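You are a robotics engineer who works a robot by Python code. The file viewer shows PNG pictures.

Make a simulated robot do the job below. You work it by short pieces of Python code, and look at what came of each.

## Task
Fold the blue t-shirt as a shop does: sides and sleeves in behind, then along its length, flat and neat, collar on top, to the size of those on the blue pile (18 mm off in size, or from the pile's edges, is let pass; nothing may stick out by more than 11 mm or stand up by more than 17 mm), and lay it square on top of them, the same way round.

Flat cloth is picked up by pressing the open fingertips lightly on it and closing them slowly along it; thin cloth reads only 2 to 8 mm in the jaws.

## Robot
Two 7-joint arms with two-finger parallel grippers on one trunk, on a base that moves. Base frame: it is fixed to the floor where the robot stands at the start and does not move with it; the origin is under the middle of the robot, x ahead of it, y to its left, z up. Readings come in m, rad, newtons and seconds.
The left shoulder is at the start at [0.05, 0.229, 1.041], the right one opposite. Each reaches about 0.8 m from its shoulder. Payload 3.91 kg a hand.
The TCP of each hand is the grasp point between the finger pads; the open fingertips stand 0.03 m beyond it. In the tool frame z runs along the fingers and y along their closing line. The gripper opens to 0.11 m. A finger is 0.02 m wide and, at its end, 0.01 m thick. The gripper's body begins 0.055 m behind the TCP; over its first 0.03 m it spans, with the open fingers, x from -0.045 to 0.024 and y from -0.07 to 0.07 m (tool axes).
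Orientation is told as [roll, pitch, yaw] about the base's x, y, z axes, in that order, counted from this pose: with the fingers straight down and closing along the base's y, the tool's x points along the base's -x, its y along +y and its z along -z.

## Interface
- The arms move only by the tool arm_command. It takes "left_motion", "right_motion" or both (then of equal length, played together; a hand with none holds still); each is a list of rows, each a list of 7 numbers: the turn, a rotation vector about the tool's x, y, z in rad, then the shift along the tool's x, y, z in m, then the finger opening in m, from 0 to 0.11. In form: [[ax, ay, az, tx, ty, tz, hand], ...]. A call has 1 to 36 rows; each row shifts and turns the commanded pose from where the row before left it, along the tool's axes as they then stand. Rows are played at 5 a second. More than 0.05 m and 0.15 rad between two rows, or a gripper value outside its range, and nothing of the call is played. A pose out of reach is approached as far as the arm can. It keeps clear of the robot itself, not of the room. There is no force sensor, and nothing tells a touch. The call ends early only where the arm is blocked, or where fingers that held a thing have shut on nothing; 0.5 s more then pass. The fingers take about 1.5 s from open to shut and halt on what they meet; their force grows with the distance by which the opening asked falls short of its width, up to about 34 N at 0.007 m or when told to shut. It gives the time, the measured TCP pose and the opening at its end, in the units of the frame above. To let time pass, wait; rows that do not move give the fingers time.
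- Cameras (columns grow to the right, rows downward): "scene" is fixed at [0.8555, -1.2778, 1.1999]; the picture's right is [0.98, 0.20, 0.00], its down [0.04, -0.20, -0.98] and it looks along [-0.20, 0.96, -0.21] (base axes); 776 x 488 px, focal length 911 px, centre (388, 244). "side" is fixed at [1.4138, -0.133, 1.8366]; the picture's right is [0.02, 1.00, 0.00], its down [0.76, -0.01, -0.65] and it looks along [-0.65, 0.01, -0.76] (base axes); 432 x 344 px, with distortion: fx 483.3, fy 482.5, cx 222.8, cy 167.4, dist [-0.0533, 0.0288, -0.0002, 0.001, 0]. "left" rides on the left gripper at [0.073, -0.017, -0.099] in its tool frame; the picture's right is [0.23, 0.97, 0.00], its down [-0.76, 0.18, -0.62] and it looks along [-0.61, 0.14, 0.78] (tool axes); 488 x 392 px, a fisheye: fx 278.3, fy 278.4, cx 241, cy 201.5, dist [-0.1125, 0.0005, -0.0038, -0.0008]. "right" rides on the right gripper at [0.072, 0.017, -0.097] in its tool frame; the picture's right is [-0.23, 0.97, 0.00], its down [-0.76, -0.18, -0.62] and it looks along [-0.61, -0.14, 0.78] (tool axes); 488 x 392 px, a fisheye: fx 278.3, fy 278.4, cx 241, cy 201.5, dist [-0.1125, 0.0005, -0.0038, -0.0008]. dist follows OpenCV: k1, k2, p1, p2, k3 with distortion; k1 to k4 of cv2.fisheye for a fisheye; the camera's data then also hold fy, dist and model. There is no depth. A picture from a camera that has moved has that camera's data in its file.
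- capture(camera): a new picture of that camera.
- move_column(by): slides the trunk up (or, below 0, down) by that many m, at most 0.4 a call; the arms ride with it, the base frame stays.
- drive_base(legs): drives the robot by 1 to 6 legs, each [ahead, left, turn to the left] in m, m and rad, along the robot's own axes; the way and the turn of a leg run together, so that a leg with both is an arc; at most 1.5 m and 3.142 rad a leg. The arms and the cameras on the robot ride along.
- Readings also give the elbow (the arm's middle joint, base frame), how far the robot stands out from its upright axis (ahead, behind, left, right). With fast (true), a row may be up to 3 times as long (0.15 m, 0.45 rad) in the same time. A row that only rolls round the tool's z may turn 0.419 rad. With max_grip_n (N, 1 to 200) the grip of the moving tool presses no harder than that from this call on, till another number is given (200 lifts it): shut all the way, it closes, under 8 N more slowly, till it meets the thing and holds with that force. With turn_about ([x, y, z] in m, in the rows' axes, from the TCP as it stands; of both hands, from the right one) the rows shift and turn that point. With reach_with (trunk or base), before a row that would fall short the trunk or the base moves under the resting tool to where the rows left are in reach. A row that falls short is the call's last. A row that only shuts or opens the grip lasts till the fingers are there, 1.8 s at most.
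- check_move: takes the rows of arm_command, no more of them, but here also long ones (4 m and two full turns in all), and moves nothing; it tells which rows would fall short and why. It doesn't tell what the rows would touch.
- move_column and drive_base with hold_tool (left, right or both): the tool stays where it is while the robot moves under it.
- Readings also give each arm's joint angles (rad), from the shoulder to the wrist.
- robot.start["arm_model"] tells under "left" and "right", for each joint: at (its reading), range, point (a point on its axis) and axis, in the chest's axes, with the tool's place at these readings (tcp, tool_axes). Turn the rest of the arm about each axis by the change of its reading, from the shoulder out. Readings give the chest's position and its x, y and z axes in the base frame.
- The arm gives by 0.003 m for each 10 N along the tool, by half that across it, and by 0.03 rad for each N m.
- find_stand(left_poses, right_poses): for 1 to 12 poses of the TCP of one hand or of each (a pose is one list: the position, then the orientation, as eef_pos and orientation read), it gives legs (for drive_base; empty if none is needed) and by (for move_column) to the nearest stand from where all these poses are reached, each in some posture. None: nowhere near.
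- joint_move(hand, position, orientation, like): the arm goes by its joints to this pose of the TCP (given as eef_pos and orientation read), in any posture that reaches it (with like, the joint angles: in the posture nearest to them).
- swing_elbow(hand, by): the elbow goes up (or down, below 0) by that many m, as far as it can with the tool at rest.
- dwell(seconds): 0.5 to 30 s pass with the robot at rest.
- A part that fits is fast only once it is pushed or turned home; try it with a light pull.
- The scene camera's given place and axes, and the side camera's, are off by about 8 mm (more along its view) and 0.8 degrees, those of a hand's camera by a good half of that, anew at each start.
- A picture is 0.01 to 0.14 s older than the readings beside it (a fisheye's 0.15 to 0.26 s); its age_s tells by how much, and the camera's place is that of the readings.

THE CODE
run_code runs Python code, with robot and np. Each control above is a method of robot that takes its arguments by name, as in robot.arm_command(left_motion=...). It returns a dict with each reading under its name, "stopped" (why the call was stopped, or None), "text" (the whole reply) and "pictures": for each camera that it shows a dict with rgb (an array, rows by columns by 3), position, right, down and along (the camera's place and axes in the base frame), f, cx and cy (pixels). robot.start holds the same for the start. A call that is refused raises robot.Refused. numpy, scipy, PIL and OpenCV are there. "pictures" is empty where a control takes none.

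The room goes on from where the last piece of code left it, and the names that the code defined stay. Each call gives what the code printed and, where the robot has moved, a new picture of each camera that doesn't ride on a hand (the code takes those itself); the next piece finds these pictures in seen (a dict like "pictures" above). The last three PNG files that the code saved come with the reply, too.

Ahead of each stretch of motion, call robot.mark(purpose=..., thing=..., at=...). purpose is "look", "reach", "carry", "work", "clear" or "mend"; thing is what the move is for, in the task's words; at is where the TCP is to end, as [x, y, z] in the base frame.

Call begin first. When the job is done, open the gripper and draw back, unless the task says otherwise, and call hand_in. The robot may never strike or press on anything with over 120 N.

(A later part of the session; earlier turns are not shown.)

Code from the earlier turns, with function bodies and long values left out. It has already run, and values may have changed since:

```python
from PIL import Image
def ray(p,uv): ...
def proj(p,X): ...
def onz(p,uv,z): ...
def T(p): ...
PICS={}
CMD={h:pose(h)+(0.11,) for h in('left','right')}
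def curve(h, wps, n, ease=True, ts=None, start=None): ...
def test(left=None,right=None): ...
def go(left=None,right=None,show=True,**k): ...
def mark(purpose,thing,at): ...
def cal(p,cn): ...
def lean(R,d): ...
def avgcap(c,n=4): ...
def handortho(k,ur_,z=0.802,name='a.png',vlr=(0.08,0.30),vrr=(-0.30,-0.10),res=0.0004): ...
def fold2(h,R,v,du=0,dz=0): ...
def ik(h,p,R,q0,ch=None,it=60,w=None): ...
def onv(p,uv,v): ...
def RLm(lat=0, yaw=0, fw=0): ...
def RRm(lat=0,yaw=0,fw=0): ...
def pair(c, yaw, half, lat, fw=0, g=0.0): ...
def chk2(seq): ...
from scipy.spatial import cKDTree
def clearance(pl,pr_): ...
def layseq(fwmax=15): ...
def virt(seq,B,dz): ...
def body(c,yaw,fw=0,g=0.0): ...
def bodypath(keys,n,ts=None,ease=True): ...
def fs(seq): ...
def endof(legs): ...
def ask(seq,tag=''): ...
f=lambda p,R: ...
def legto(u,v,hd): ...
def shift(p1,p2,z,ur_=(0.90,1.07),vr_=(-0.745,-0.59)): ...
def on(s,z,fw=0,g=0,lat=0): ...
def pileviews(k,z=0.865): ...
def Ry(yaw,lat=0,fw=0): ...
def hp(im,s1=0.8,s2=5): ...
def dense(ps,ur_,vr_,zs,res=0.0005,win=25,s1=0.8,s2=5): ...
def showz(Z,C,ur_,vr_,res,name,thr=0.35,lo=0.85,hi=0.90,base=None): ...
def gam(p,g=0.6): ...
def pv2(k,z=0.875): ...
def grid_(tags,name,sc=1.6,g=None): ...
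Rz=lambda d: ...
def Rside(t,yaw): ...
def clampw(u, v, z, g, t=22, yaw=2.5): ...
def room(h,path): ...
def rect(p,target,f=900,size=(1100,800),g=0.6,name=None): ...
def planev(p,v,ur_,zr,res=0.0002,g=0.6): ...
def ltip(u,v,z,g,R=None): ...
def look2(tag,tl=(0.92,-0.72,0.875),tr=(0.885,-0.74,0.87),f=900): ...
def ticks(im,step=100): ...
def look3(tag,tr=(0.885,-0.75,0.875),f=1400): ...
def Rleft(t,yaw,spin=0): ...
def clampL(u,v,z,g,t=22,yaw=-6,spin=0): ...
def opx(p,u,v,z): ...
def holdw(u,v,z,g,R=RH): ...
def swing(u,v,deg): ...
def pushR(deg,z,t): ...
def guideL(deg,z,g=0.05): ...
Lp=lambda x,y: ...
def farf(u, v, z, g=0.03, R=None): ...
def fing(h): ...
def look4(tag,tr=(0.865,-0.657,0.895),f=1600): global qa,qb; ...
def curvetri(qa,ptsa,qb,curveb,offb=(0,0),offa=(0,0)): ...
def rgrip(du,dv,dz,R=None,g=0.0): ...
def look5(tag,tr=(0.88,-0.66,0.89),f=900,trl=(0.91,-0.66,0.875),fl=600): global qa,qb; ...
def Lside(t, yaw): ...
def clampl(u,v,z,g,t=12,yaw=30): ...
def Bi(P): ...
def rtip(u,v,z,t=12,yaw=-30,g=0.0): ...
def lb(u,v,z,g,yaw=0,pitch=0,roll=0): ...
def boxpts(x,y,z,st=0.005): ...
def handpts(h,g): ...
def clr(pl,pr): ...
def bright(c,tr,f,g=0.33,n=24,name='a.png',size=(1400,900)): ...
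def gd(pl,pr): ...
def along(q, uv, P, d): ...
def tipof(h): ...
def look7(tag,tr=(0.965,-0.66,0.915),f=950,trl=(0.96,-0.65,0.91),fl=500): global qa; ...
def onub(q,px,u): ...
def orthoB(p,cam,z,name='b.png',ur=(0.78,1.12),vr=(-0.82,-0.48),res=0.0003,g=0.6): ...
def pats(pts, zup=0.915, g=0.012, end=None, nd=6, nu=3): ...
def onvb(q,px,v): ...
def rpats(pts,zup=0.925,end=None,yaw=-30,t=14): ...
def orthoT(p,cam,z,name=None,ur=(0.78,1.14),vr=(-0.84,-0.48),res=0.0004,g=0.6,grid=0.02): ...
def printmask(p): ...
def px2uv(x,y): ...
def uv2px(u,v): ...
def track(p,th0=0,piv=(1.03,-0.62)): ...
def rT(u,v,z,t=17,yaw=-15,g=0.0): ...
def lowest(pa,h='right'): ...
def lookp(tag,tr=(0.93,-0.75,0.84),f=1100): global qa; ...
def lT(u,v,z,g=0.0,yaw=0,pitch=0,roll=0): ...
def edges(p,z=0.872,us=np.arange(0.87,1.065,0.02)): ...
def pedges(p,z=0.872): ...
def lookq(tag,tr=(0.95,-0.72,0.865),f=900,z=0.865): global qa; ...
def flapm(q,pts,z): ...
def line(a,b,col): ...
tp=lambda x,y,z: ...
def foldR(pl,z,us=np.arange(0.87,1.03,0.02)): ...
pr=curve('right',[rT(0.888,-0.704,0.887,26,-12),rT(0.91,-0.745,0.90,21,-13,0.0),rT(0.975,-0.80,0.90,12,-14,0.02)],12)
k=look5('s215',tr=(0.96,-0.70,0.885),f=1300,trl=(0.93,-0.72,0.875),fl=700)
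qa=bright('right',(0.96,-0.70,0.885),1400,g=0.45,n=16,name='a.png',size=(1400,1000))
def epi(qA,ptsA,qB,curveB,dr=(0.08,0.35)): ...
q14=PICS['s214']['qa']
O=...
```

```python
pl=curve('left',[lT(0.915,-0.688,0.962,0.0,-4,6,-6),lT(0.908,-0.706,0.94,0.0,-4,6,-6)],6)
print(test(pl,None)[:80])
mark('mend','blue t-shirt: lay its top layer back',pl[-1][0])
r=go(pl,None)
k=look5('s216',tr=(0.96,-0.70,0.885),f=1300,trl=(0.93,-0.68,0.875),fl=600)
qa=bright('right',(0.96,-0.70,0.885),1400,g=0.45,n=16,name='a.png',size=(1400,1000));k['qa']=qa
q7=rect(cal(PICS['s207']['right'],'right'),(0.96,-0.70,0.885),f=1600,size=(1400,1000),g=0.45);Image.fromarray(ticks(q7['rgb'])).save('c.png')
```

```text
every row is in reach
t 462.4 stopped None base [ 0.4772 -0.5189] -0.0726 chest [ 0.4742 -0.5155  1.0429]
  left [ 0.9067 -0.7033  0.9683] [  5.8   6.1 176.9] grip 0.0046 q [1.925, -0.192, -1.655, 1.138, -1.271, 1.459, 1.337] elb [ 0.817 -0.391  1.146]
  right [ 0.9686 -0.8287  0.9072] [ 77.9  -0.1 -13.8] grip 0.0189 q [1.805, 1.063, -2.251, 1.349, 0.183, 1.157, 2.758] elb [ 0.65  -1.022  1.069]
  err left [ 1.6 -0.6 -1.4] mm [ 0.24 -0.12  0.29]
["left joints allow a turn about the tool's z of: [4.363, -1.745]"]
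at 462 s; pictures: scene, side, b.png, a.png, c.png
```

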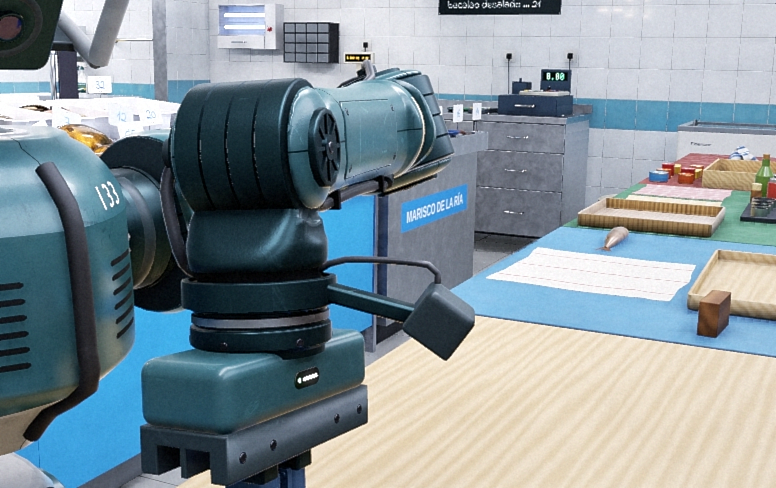

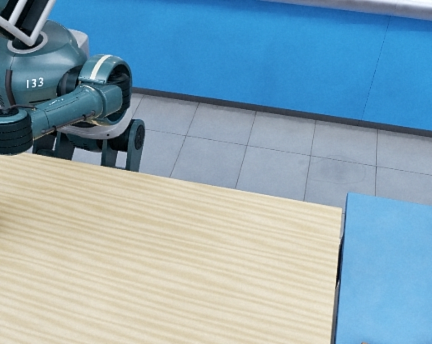

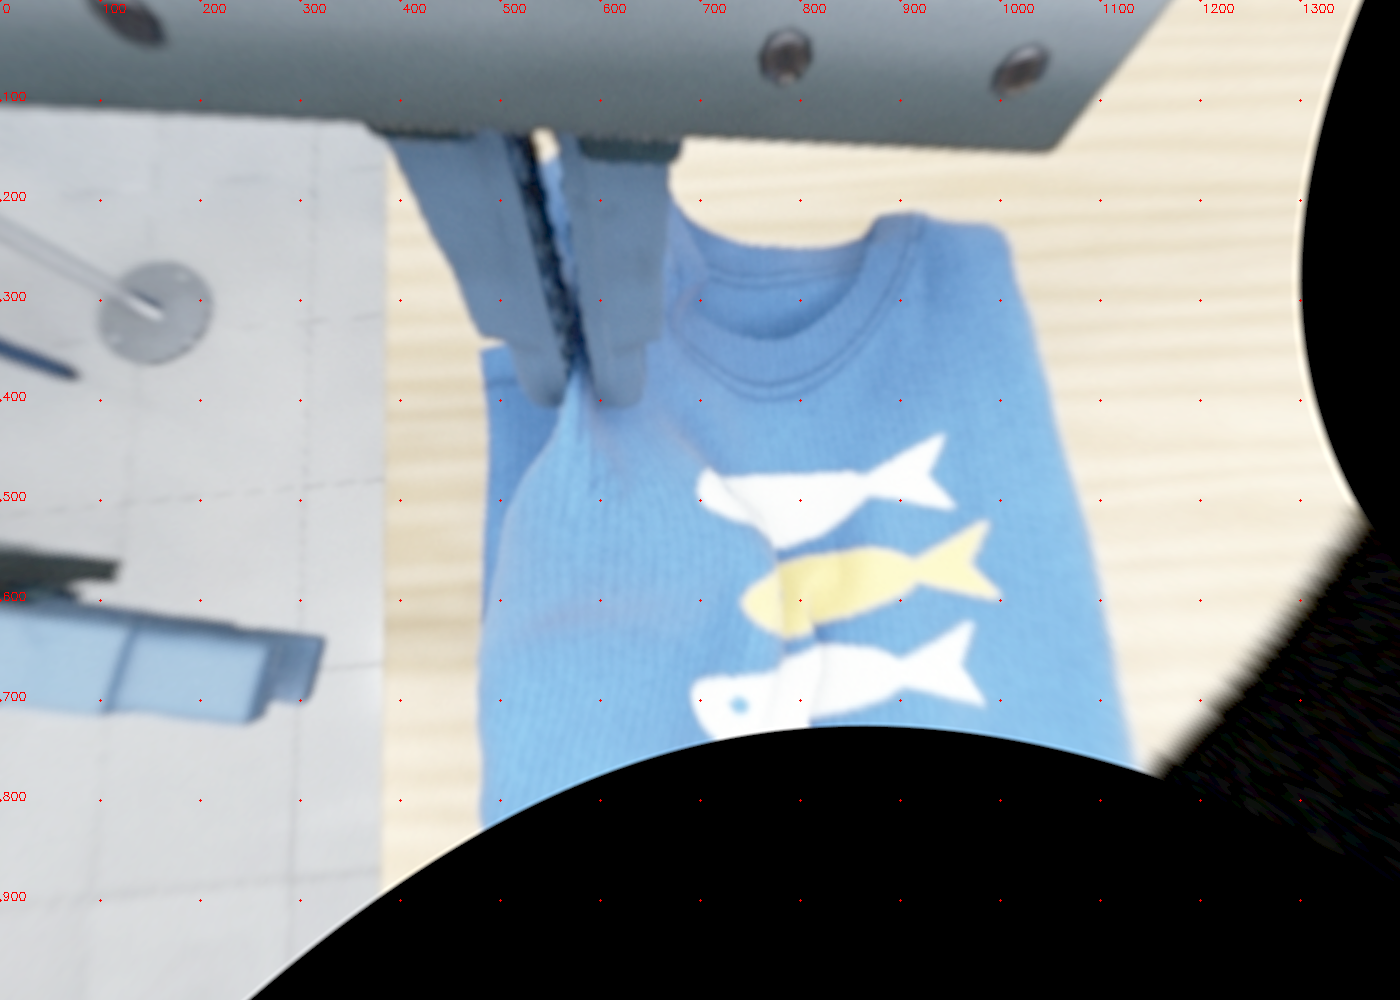

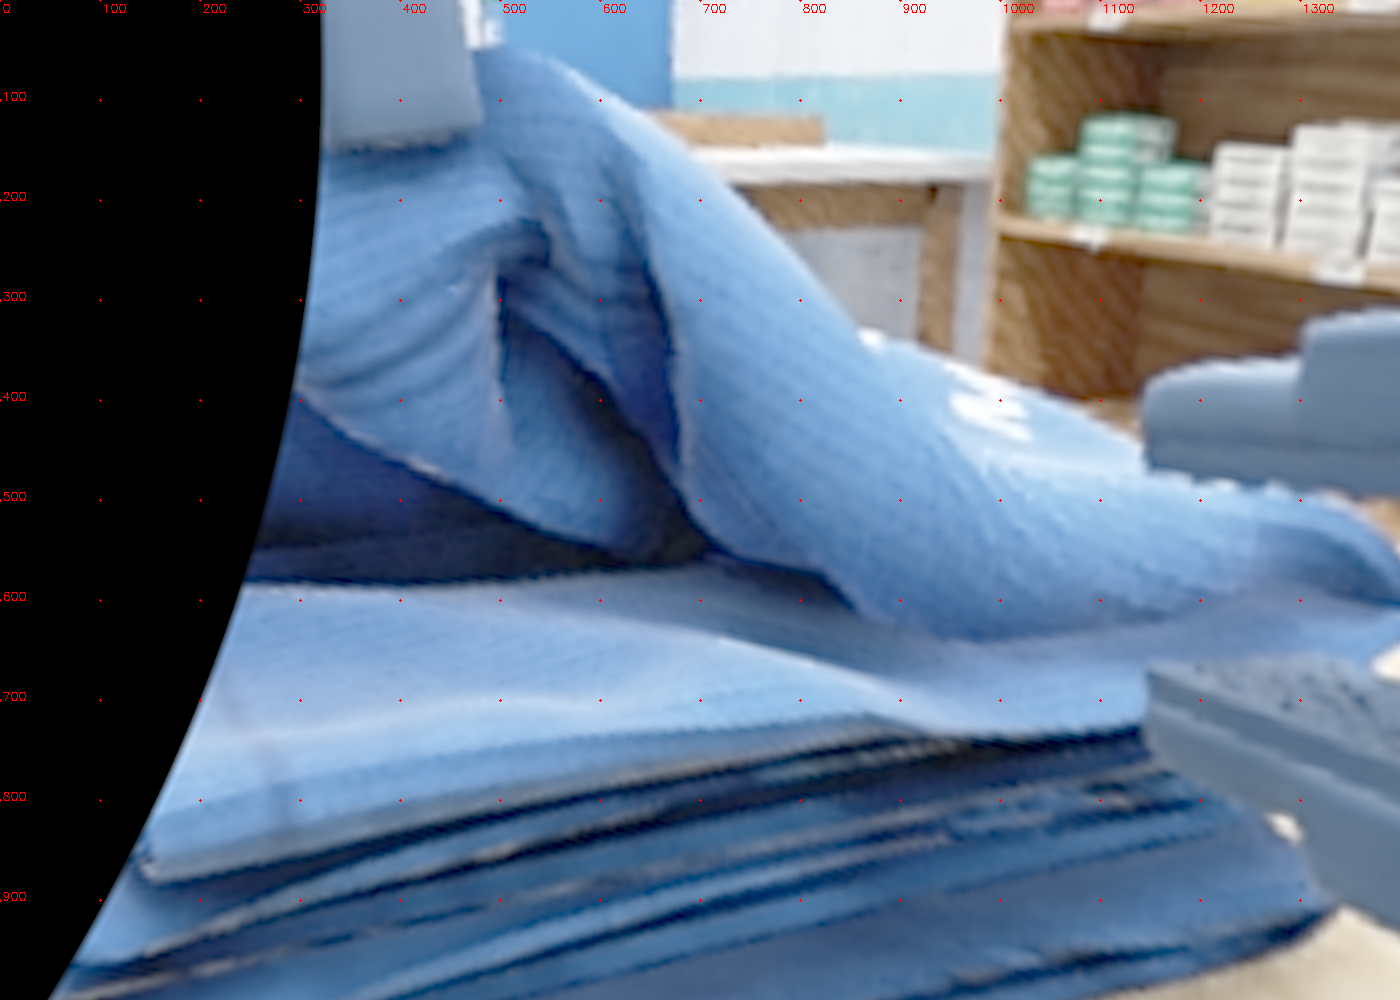

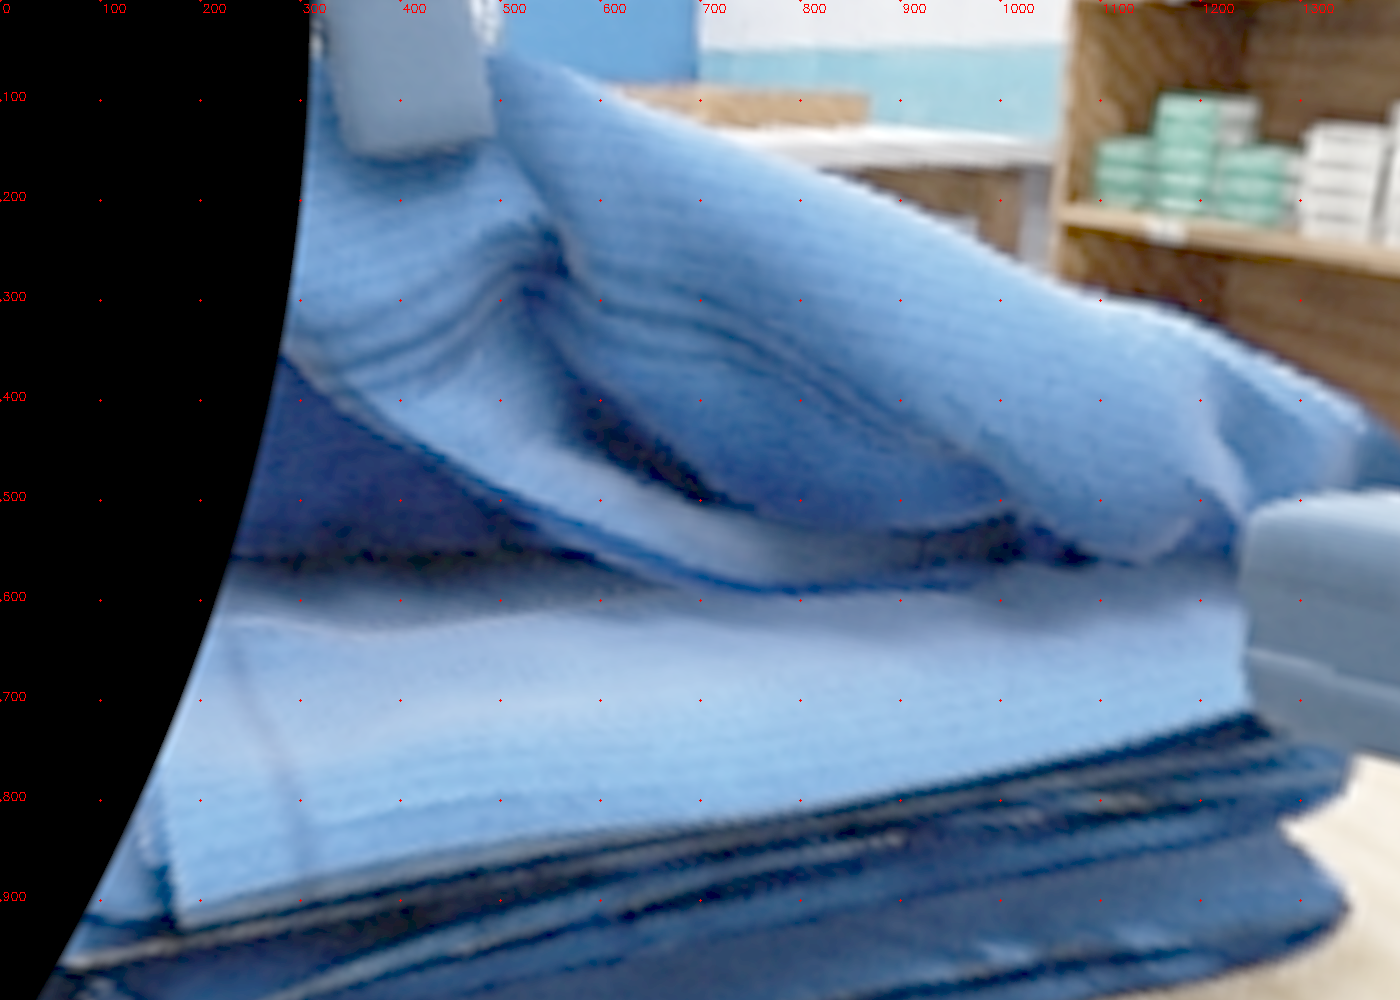

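```python
qw=bright('right',(0.99,-0.72,0.885),900,g=0.45,n=16,name='a.png',size=(1400,800))
c1=orthoT(k['left'],'left',0.885,name='c.png',ur=(0.80,1.10),vr=(-0.82,-0.52),res=0.00035,grid=0.01,g=0.7)
c2=orthoT(PICS['s206']['left'],'left',0.885,name='d.png',ur=(0.80,1.10),vr=(-0.82,-0.52),res=0.00035,grid=0.01,g=0.7)
c3=orthoT(PICS['s207']['left'],'left',0.885,name='e.png',ur=(0.80,1.10),vr=(-0.82,-0.52),res=0.00035,grid=0.01,g=0.7)
A=Image.open('c.png');B=Image.open('e.png');Wd=Image.new('RGB',(A.width*2,A.height));Wd.paste(B,(0,0));Wd.paste(A,(A.width,0));Wd.save('c.png')
Image.open('a.png').save('a.png')
print(list(PICS.keys())[-25:])
```

```text
['p0', 'p1', 'p2', 'p3', 'p4', 'p5', 'p6', 'p7', 'p8', 'p9', 'p10', 'p11', 'p12', 'p13', 's206', 's207', 's208', 's209', 's210', 's211', 's212', 's213', 's214', 's215', 's216']
at 462 s; pictures: e.png, c.png, a.png
```

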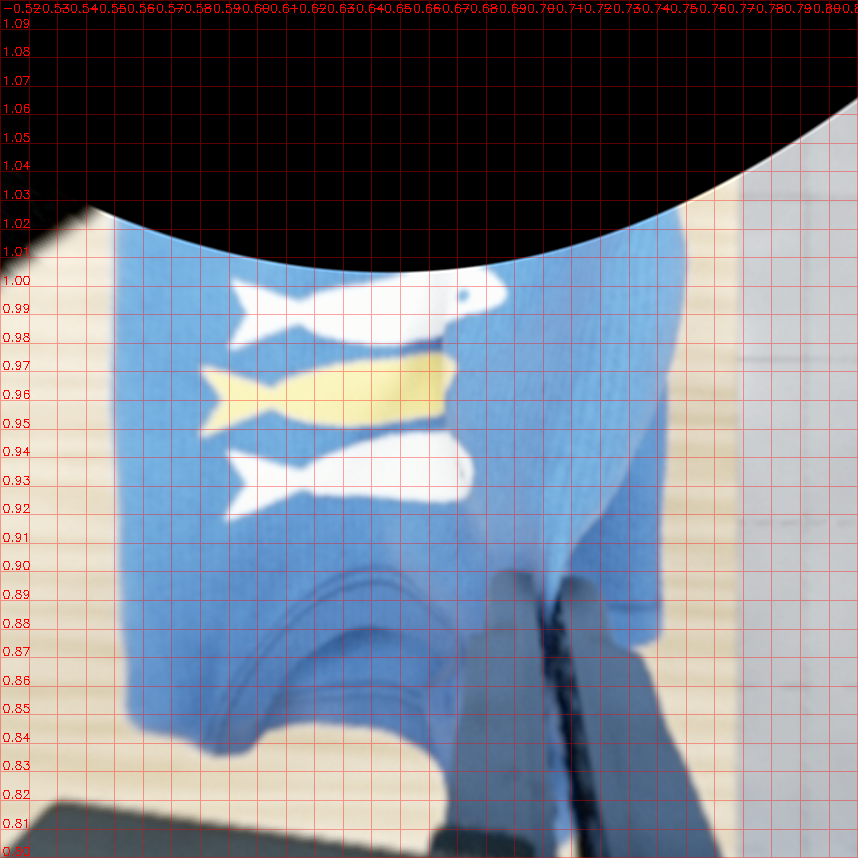

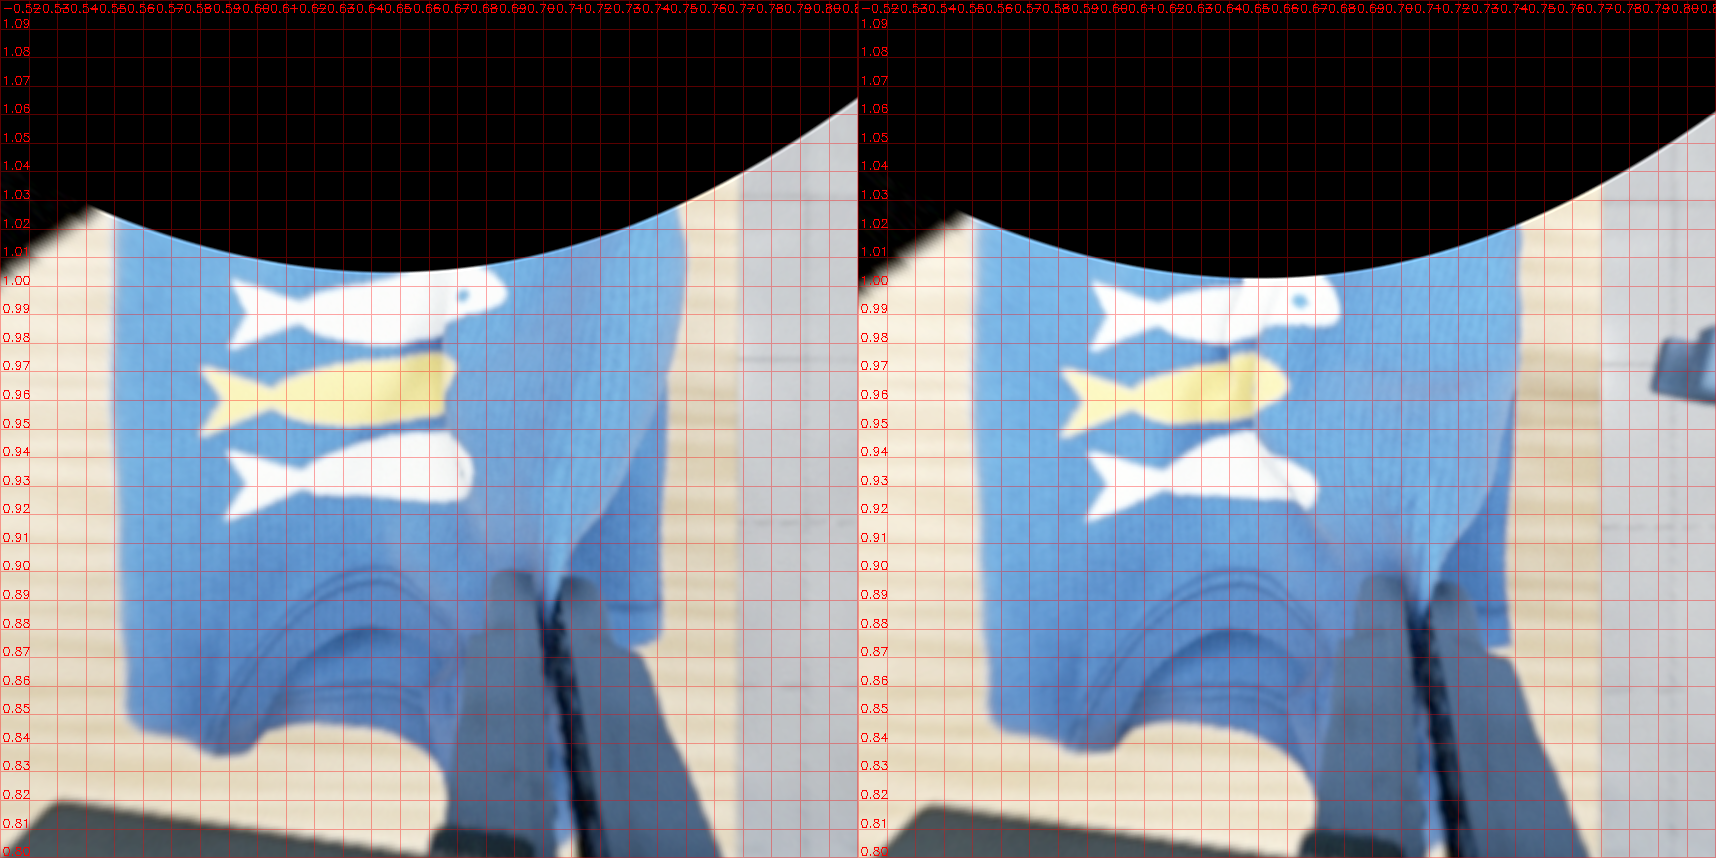

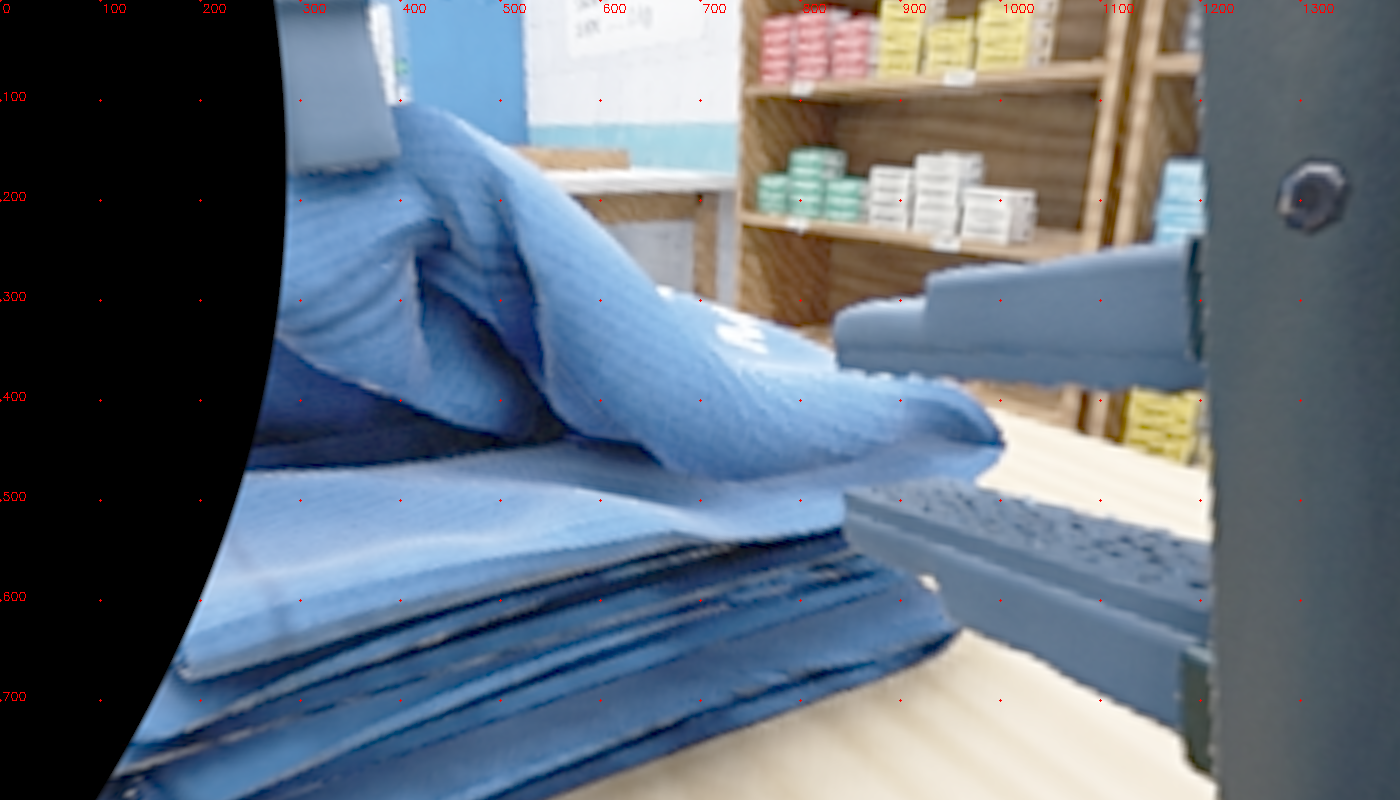

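```python
print('far corner',[onv(qw,(1002,443),v).round(3) for v in (-0.75,-0.76)], 's207',[onv(PICS['s207']['qa'],(1185,440),v).round(3) for v in (-0.75,-0.76)])
pl=curve('left',[lT(0.905,-0.724,0.931,0.0,-4,6,-6),lT(0.901,-0.738,0.912,0.0,-4,6,-6)],6)
print(test(pl,None)[:80],clr(pl,[CMD['right']]*len(pl)))
r=go(pl,None)
k=look5('s217',tr=(0.96,-0.70,0.885),f=1300,trl=(0.93,-0.68,0.875),fl=600)
qw=bright('right',(0.98,-0.72,0.885),1000,g=0.45,n=16,name='a.png',size=(1400,800));k['qw']=qw
c1=orthoT(k['left'],'left',0.885,name='c.png',ur=(0.80,1.10),vr=(-0.82,-0.52),res=0.00035,grid=0.01,g=0.7)
```

```text
far corner [array([[ 1.072, -0.75 ,  0.866]]), array([[ 1.059, -0.76 ,  0.872]])] s207 [array([[ 1.069, -0.75 ,  0.891]]), array([[ 1.058, -0.76 ,  0.894]])]
every row is in reach [0.09, 0.084, 0.079, 0.075, 0.069, 0.065]
t 464.1 stopped None base [ 0.4772 -0.5189] -0.0726 chest [ 0.4742 -0.5155  1.0429]
  left [ 0.9    -0.7348  0.9401] [  5.8   6.1 176.8] grip 0.0046 q [1.878, -0.3, -1.684, 1.038, -1.295, 1.422, 1.339] elb [ 0.809 -0.423  1.128]
  right [ 0.9686 -0.8286  0.9072] [ 77.9  -0.1 -13.8] grip 0.0189 q [1.805, 1.063, -2.251, 1.349, 0.183, 1.157, 2.758] elb [ 0.65  -1.022  1.069]
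  err left [ 1.9 -0.1 -1.6] mm [ 0.24 -0.12  0.23]
["left joints allow a turn about the tool's z of: [4.363, -1.745]"]
at 465 s; pictures: scene, side, b.png, a.png, c.png
```

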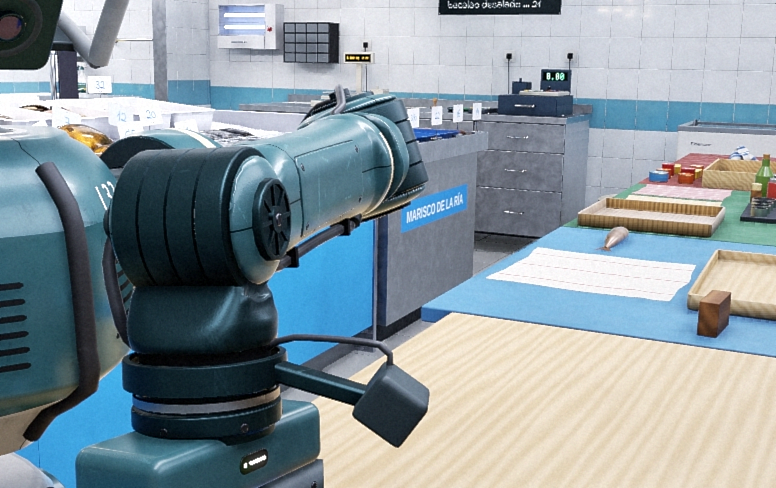

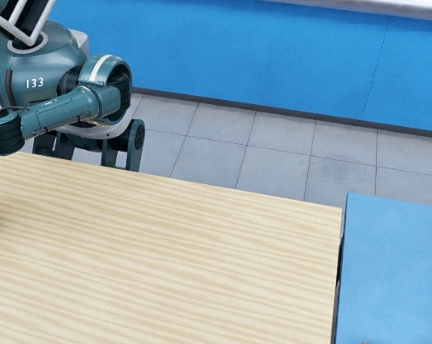

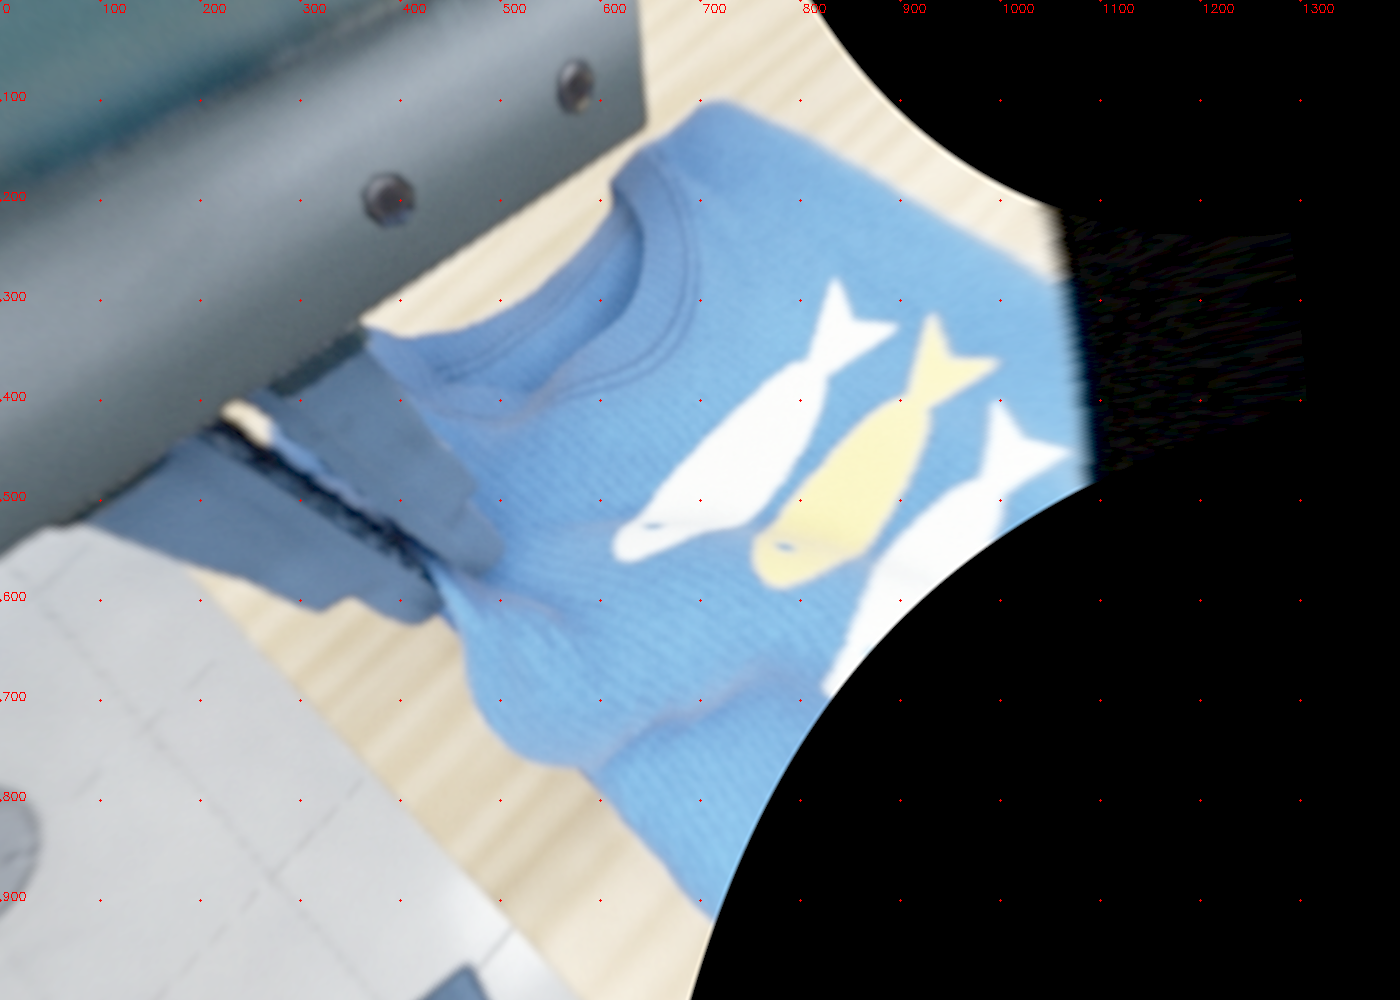

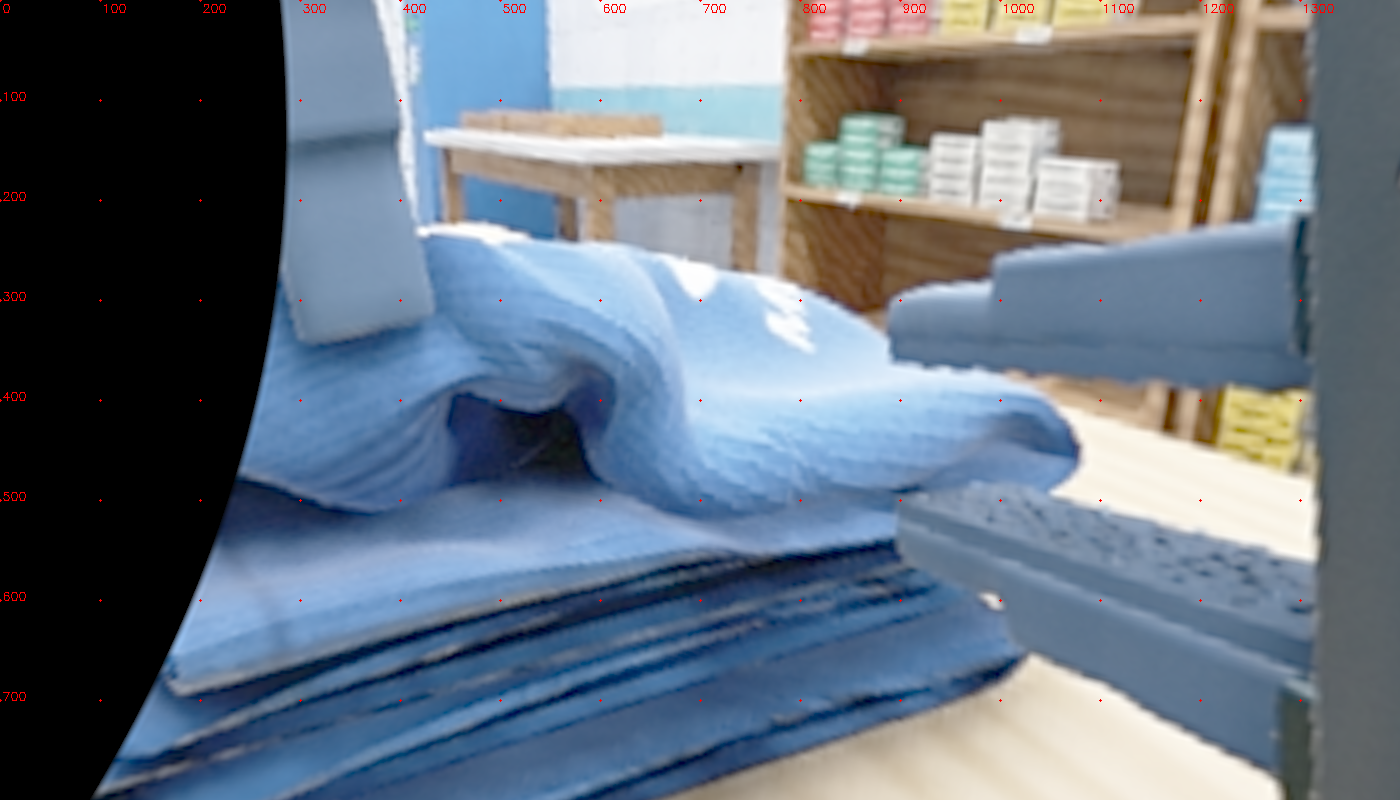

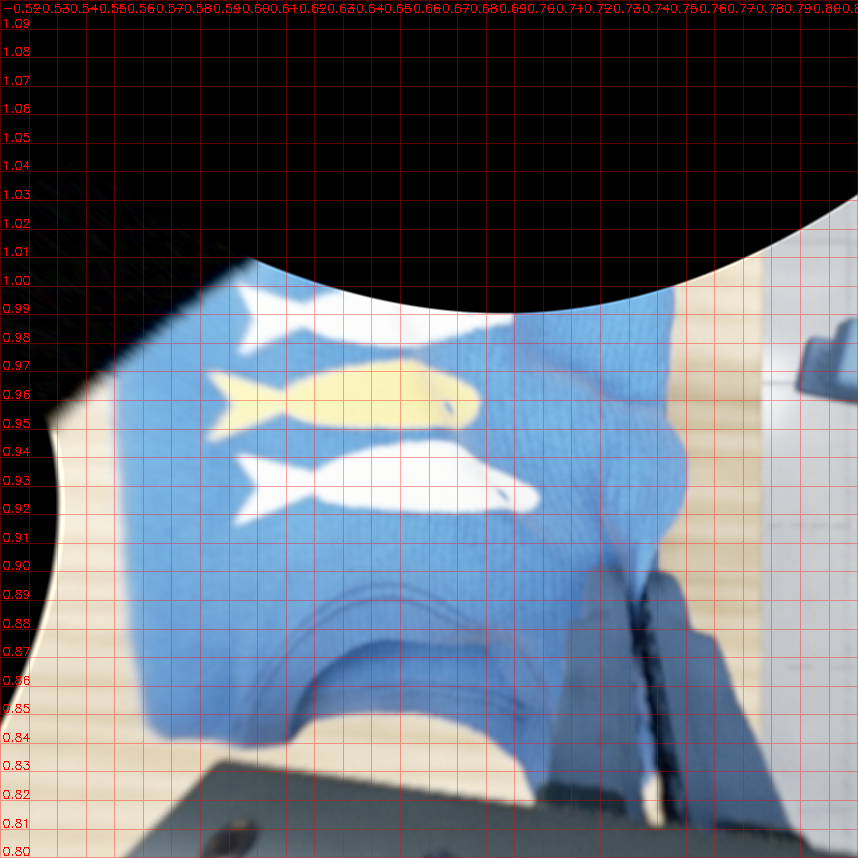

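```python
for nm,px in dict(archL=(452,440),archTop=(520,412),archR=(585,450),foldtop=(560,335),sleeveLow=(370,512),land=(720,515),land2=(880,492),cleft=(950,468),corner=(1078,445),cornertop=(1010,375),hemridge=(450,545)).items():
    print(nm,[onv(qw,px,v).round(3).ravel() for v in (-0.72,-0.735,-0.75)])
def rL(u,v,zp,t,yaw,g):
    # pose by the lower finger's pad tip
    R=Rside(t,yaw);c=np.array([u,v,zp])+R[:,1]*g/2;return (c-0.03*R[:,2],R,g)
for lp in [CMD['left'],lT(0.897,-0.730,0.92,0.0,-4,10,-12),lT(0.897,-0.730,0.92,0.0,-4,10,-18)]:
    print('left',test(curve('left',[lp],4),None)[:50])
    for yaw in (-12,-5,3,10):
        pr=curve('right',[rL(0.95,-0.77,0.885,10,yaw,0.04),rL(0.95,-0.705,0.884,10,yaw,0.04),rL(1.05,-0.705,0.884,10,yaw,0.04)],14)
        print('  ',yaw,test(None,pr)[:70],min(clr([lp]*14,pr)))
```

```text
archL [array([ 0.923, -0.72 ,  0.886]), array([ 0.919, -0.735,  0.891]), array([ 0.914, -0.75 ,  0.896])]
archTop [array([ 0.937, -0.72 ,  0.889]), array([ 0.932, -0.735,  0.894]), array([ 0.926, -0.75 ,  0.899])]
archR [array([ 0.951, -0.72 ,  0.878]), array([ 0.945, -0.735,  0.884]), array([ 0.938, -0.75 ,  0.89 ])]
foldtop [array([ 0.947, -0.72 ,  0.904]), array([ 0.94 , -0.735,  0.908]), array([ 0.934, -0.75 ,  0.911])]
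sleeveLow [array([ 0.906, -0.72 ,  0.874]), array([ 0.903, -0.735,  0.88 ]), array([ 0.9  , -0.75 ,  0.886])]
land [array([ 0.986, -0.72 ,  0.856]), array([ 0.976, -0.735,  0.863]), array([ 0.966, -0.75 ,  0.871])]
land2 [array([ 1.035, -0.72 ,  0.851]), array([ 1.021, -0.735,  0.859]), array([ 1.008, -0.75 ,  0.867])]
cleft [array([ 1.06 , -0.72 ,  0.853]), array([ 1.044, -0.735,  0.861]), array([ 1.029, -0.75 ,  0.869])]
corner [array([ 1.113, -0.72 ,  0.85 ]), array([ 1.093, -0.735,  0.858]), array([ 1.073, -0.75 ,  0.866])]
cornertop [array([ 1.08 , -0.72 ,  0.877]), array([ 1.063, -0.735,  0.883]), array([ 1.046, -0.75 ,  0.889])]
hemridge [array([ 0.921, -0.72 ,  0.864]), array([ 0.917, -0.735,  0.871]), array([ 0.913, -0.75 ,  0.878])]
left every row is in reach
   -12 every row is in reach 0.012
   -5 every row is in reach 0.014
   3 every row is in reach 0.018
   10 every row is in reach 0.024
left every row is in reach
   -12 every row is in reach 0.026
   -5 every row is in reach 0.031
   3 every row is in reach 0.033
   10 every row is in reach 0.032
left every row is in reach
   -12 every row is in reach 0.026
   -5 every row is in reach 0.03
   3 every row is in reach 0.033
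   10 every row is in reach 0.032
at 465 s; pictures: scene, side
```

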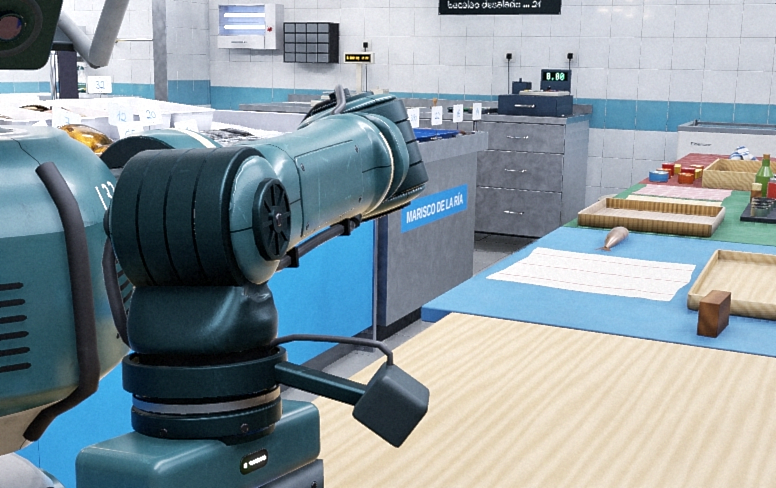

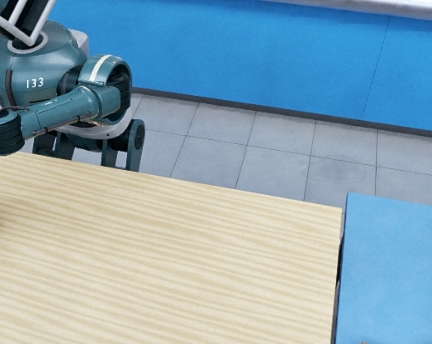

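```python
lp=lT(0.897,-0.724,0.930,0.0,-4,11,-12)
for yaw in (-10,-5,0):
    pr=curve('right',[rL(0.94,-0.77,0.885,10,yaw,0.044),rL(0.945,-0.70,0.884,10,yaw,0.044),rL(1.05,-0.70,0.884,10,yaw,0.044)],14)
    print('  ',yaw,test(None,pr)[:70],min(clr([lp]*14,pr)))
pl=curve('left',[lp],7);pr=curve('right',[rL(0.938,-0.772,0.885,10,-6,0.044)],7)
print(test(pl,pr)[:80],clr(pl,pr))
mark('mend','blue t-shirt: comb the ruck out of its top layer',pr[-1][0])
r=go(pl,pr)
k=look5('s218',tr=(0.96,-0.70,0.885),f=1300,trl=(0.93,-0.72,0.875),fl=600)
qw=bright('right',(0.95,-0.72,0.885),900,g=0.45,n=16,name='a.png',size=(1400,900));k['qw']=qw
c1=orthoT(k['left'],'left',0.885,name='c.png',ur=(0.80,1.10),vr=(-0.82,-0.52),res=0.00035,grid=0.01,g=0.7)
```

```text
-10 every row is in reach 0.021
   -5 every row is in reach 0.024
   0 every row is in reach 0.025
every row is in reach [0.066, 0.063, 0.057, 0.051, 0.045, 0.039, 0.036]
t 467.0 stopped None base [ 0.4772 -0.5189] -0.0726 chest [ 0.4742 -0.5155  1.0429]
  left [ 0.894  -0.7177  0.9573] [ 12.2  11.  178.2] grip 0.0046 q [1.925, -0.152, -1.669, 1.3, -1.363, 1.293, 1.477] elb [ 0.821 -0.379  1.146]
  right [ 0.9361 -0.7973  0.9127] [80.   0.3 -6. ] grip 0.0449 q [1.81, 1.077, -2.239, 1.452, 0.154, 1.203, 2.747] elb [ 0.646 -1.024  1.069]
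  err left [ 2.3 -0.2 -1.5] mm [ 0.01 -0.24 -0.1 ]
  err right [0.8 0.3 0.8] mm [0.01 0.29 0.  ]
["left joints allow a turn about the tool's z of: [4.363, -1.571]", "right joints allow a turn about the tool's z of: [0.349, -6.109]"]
at 467 s; pictures: scene, side, b.png, a.png, c.png
```

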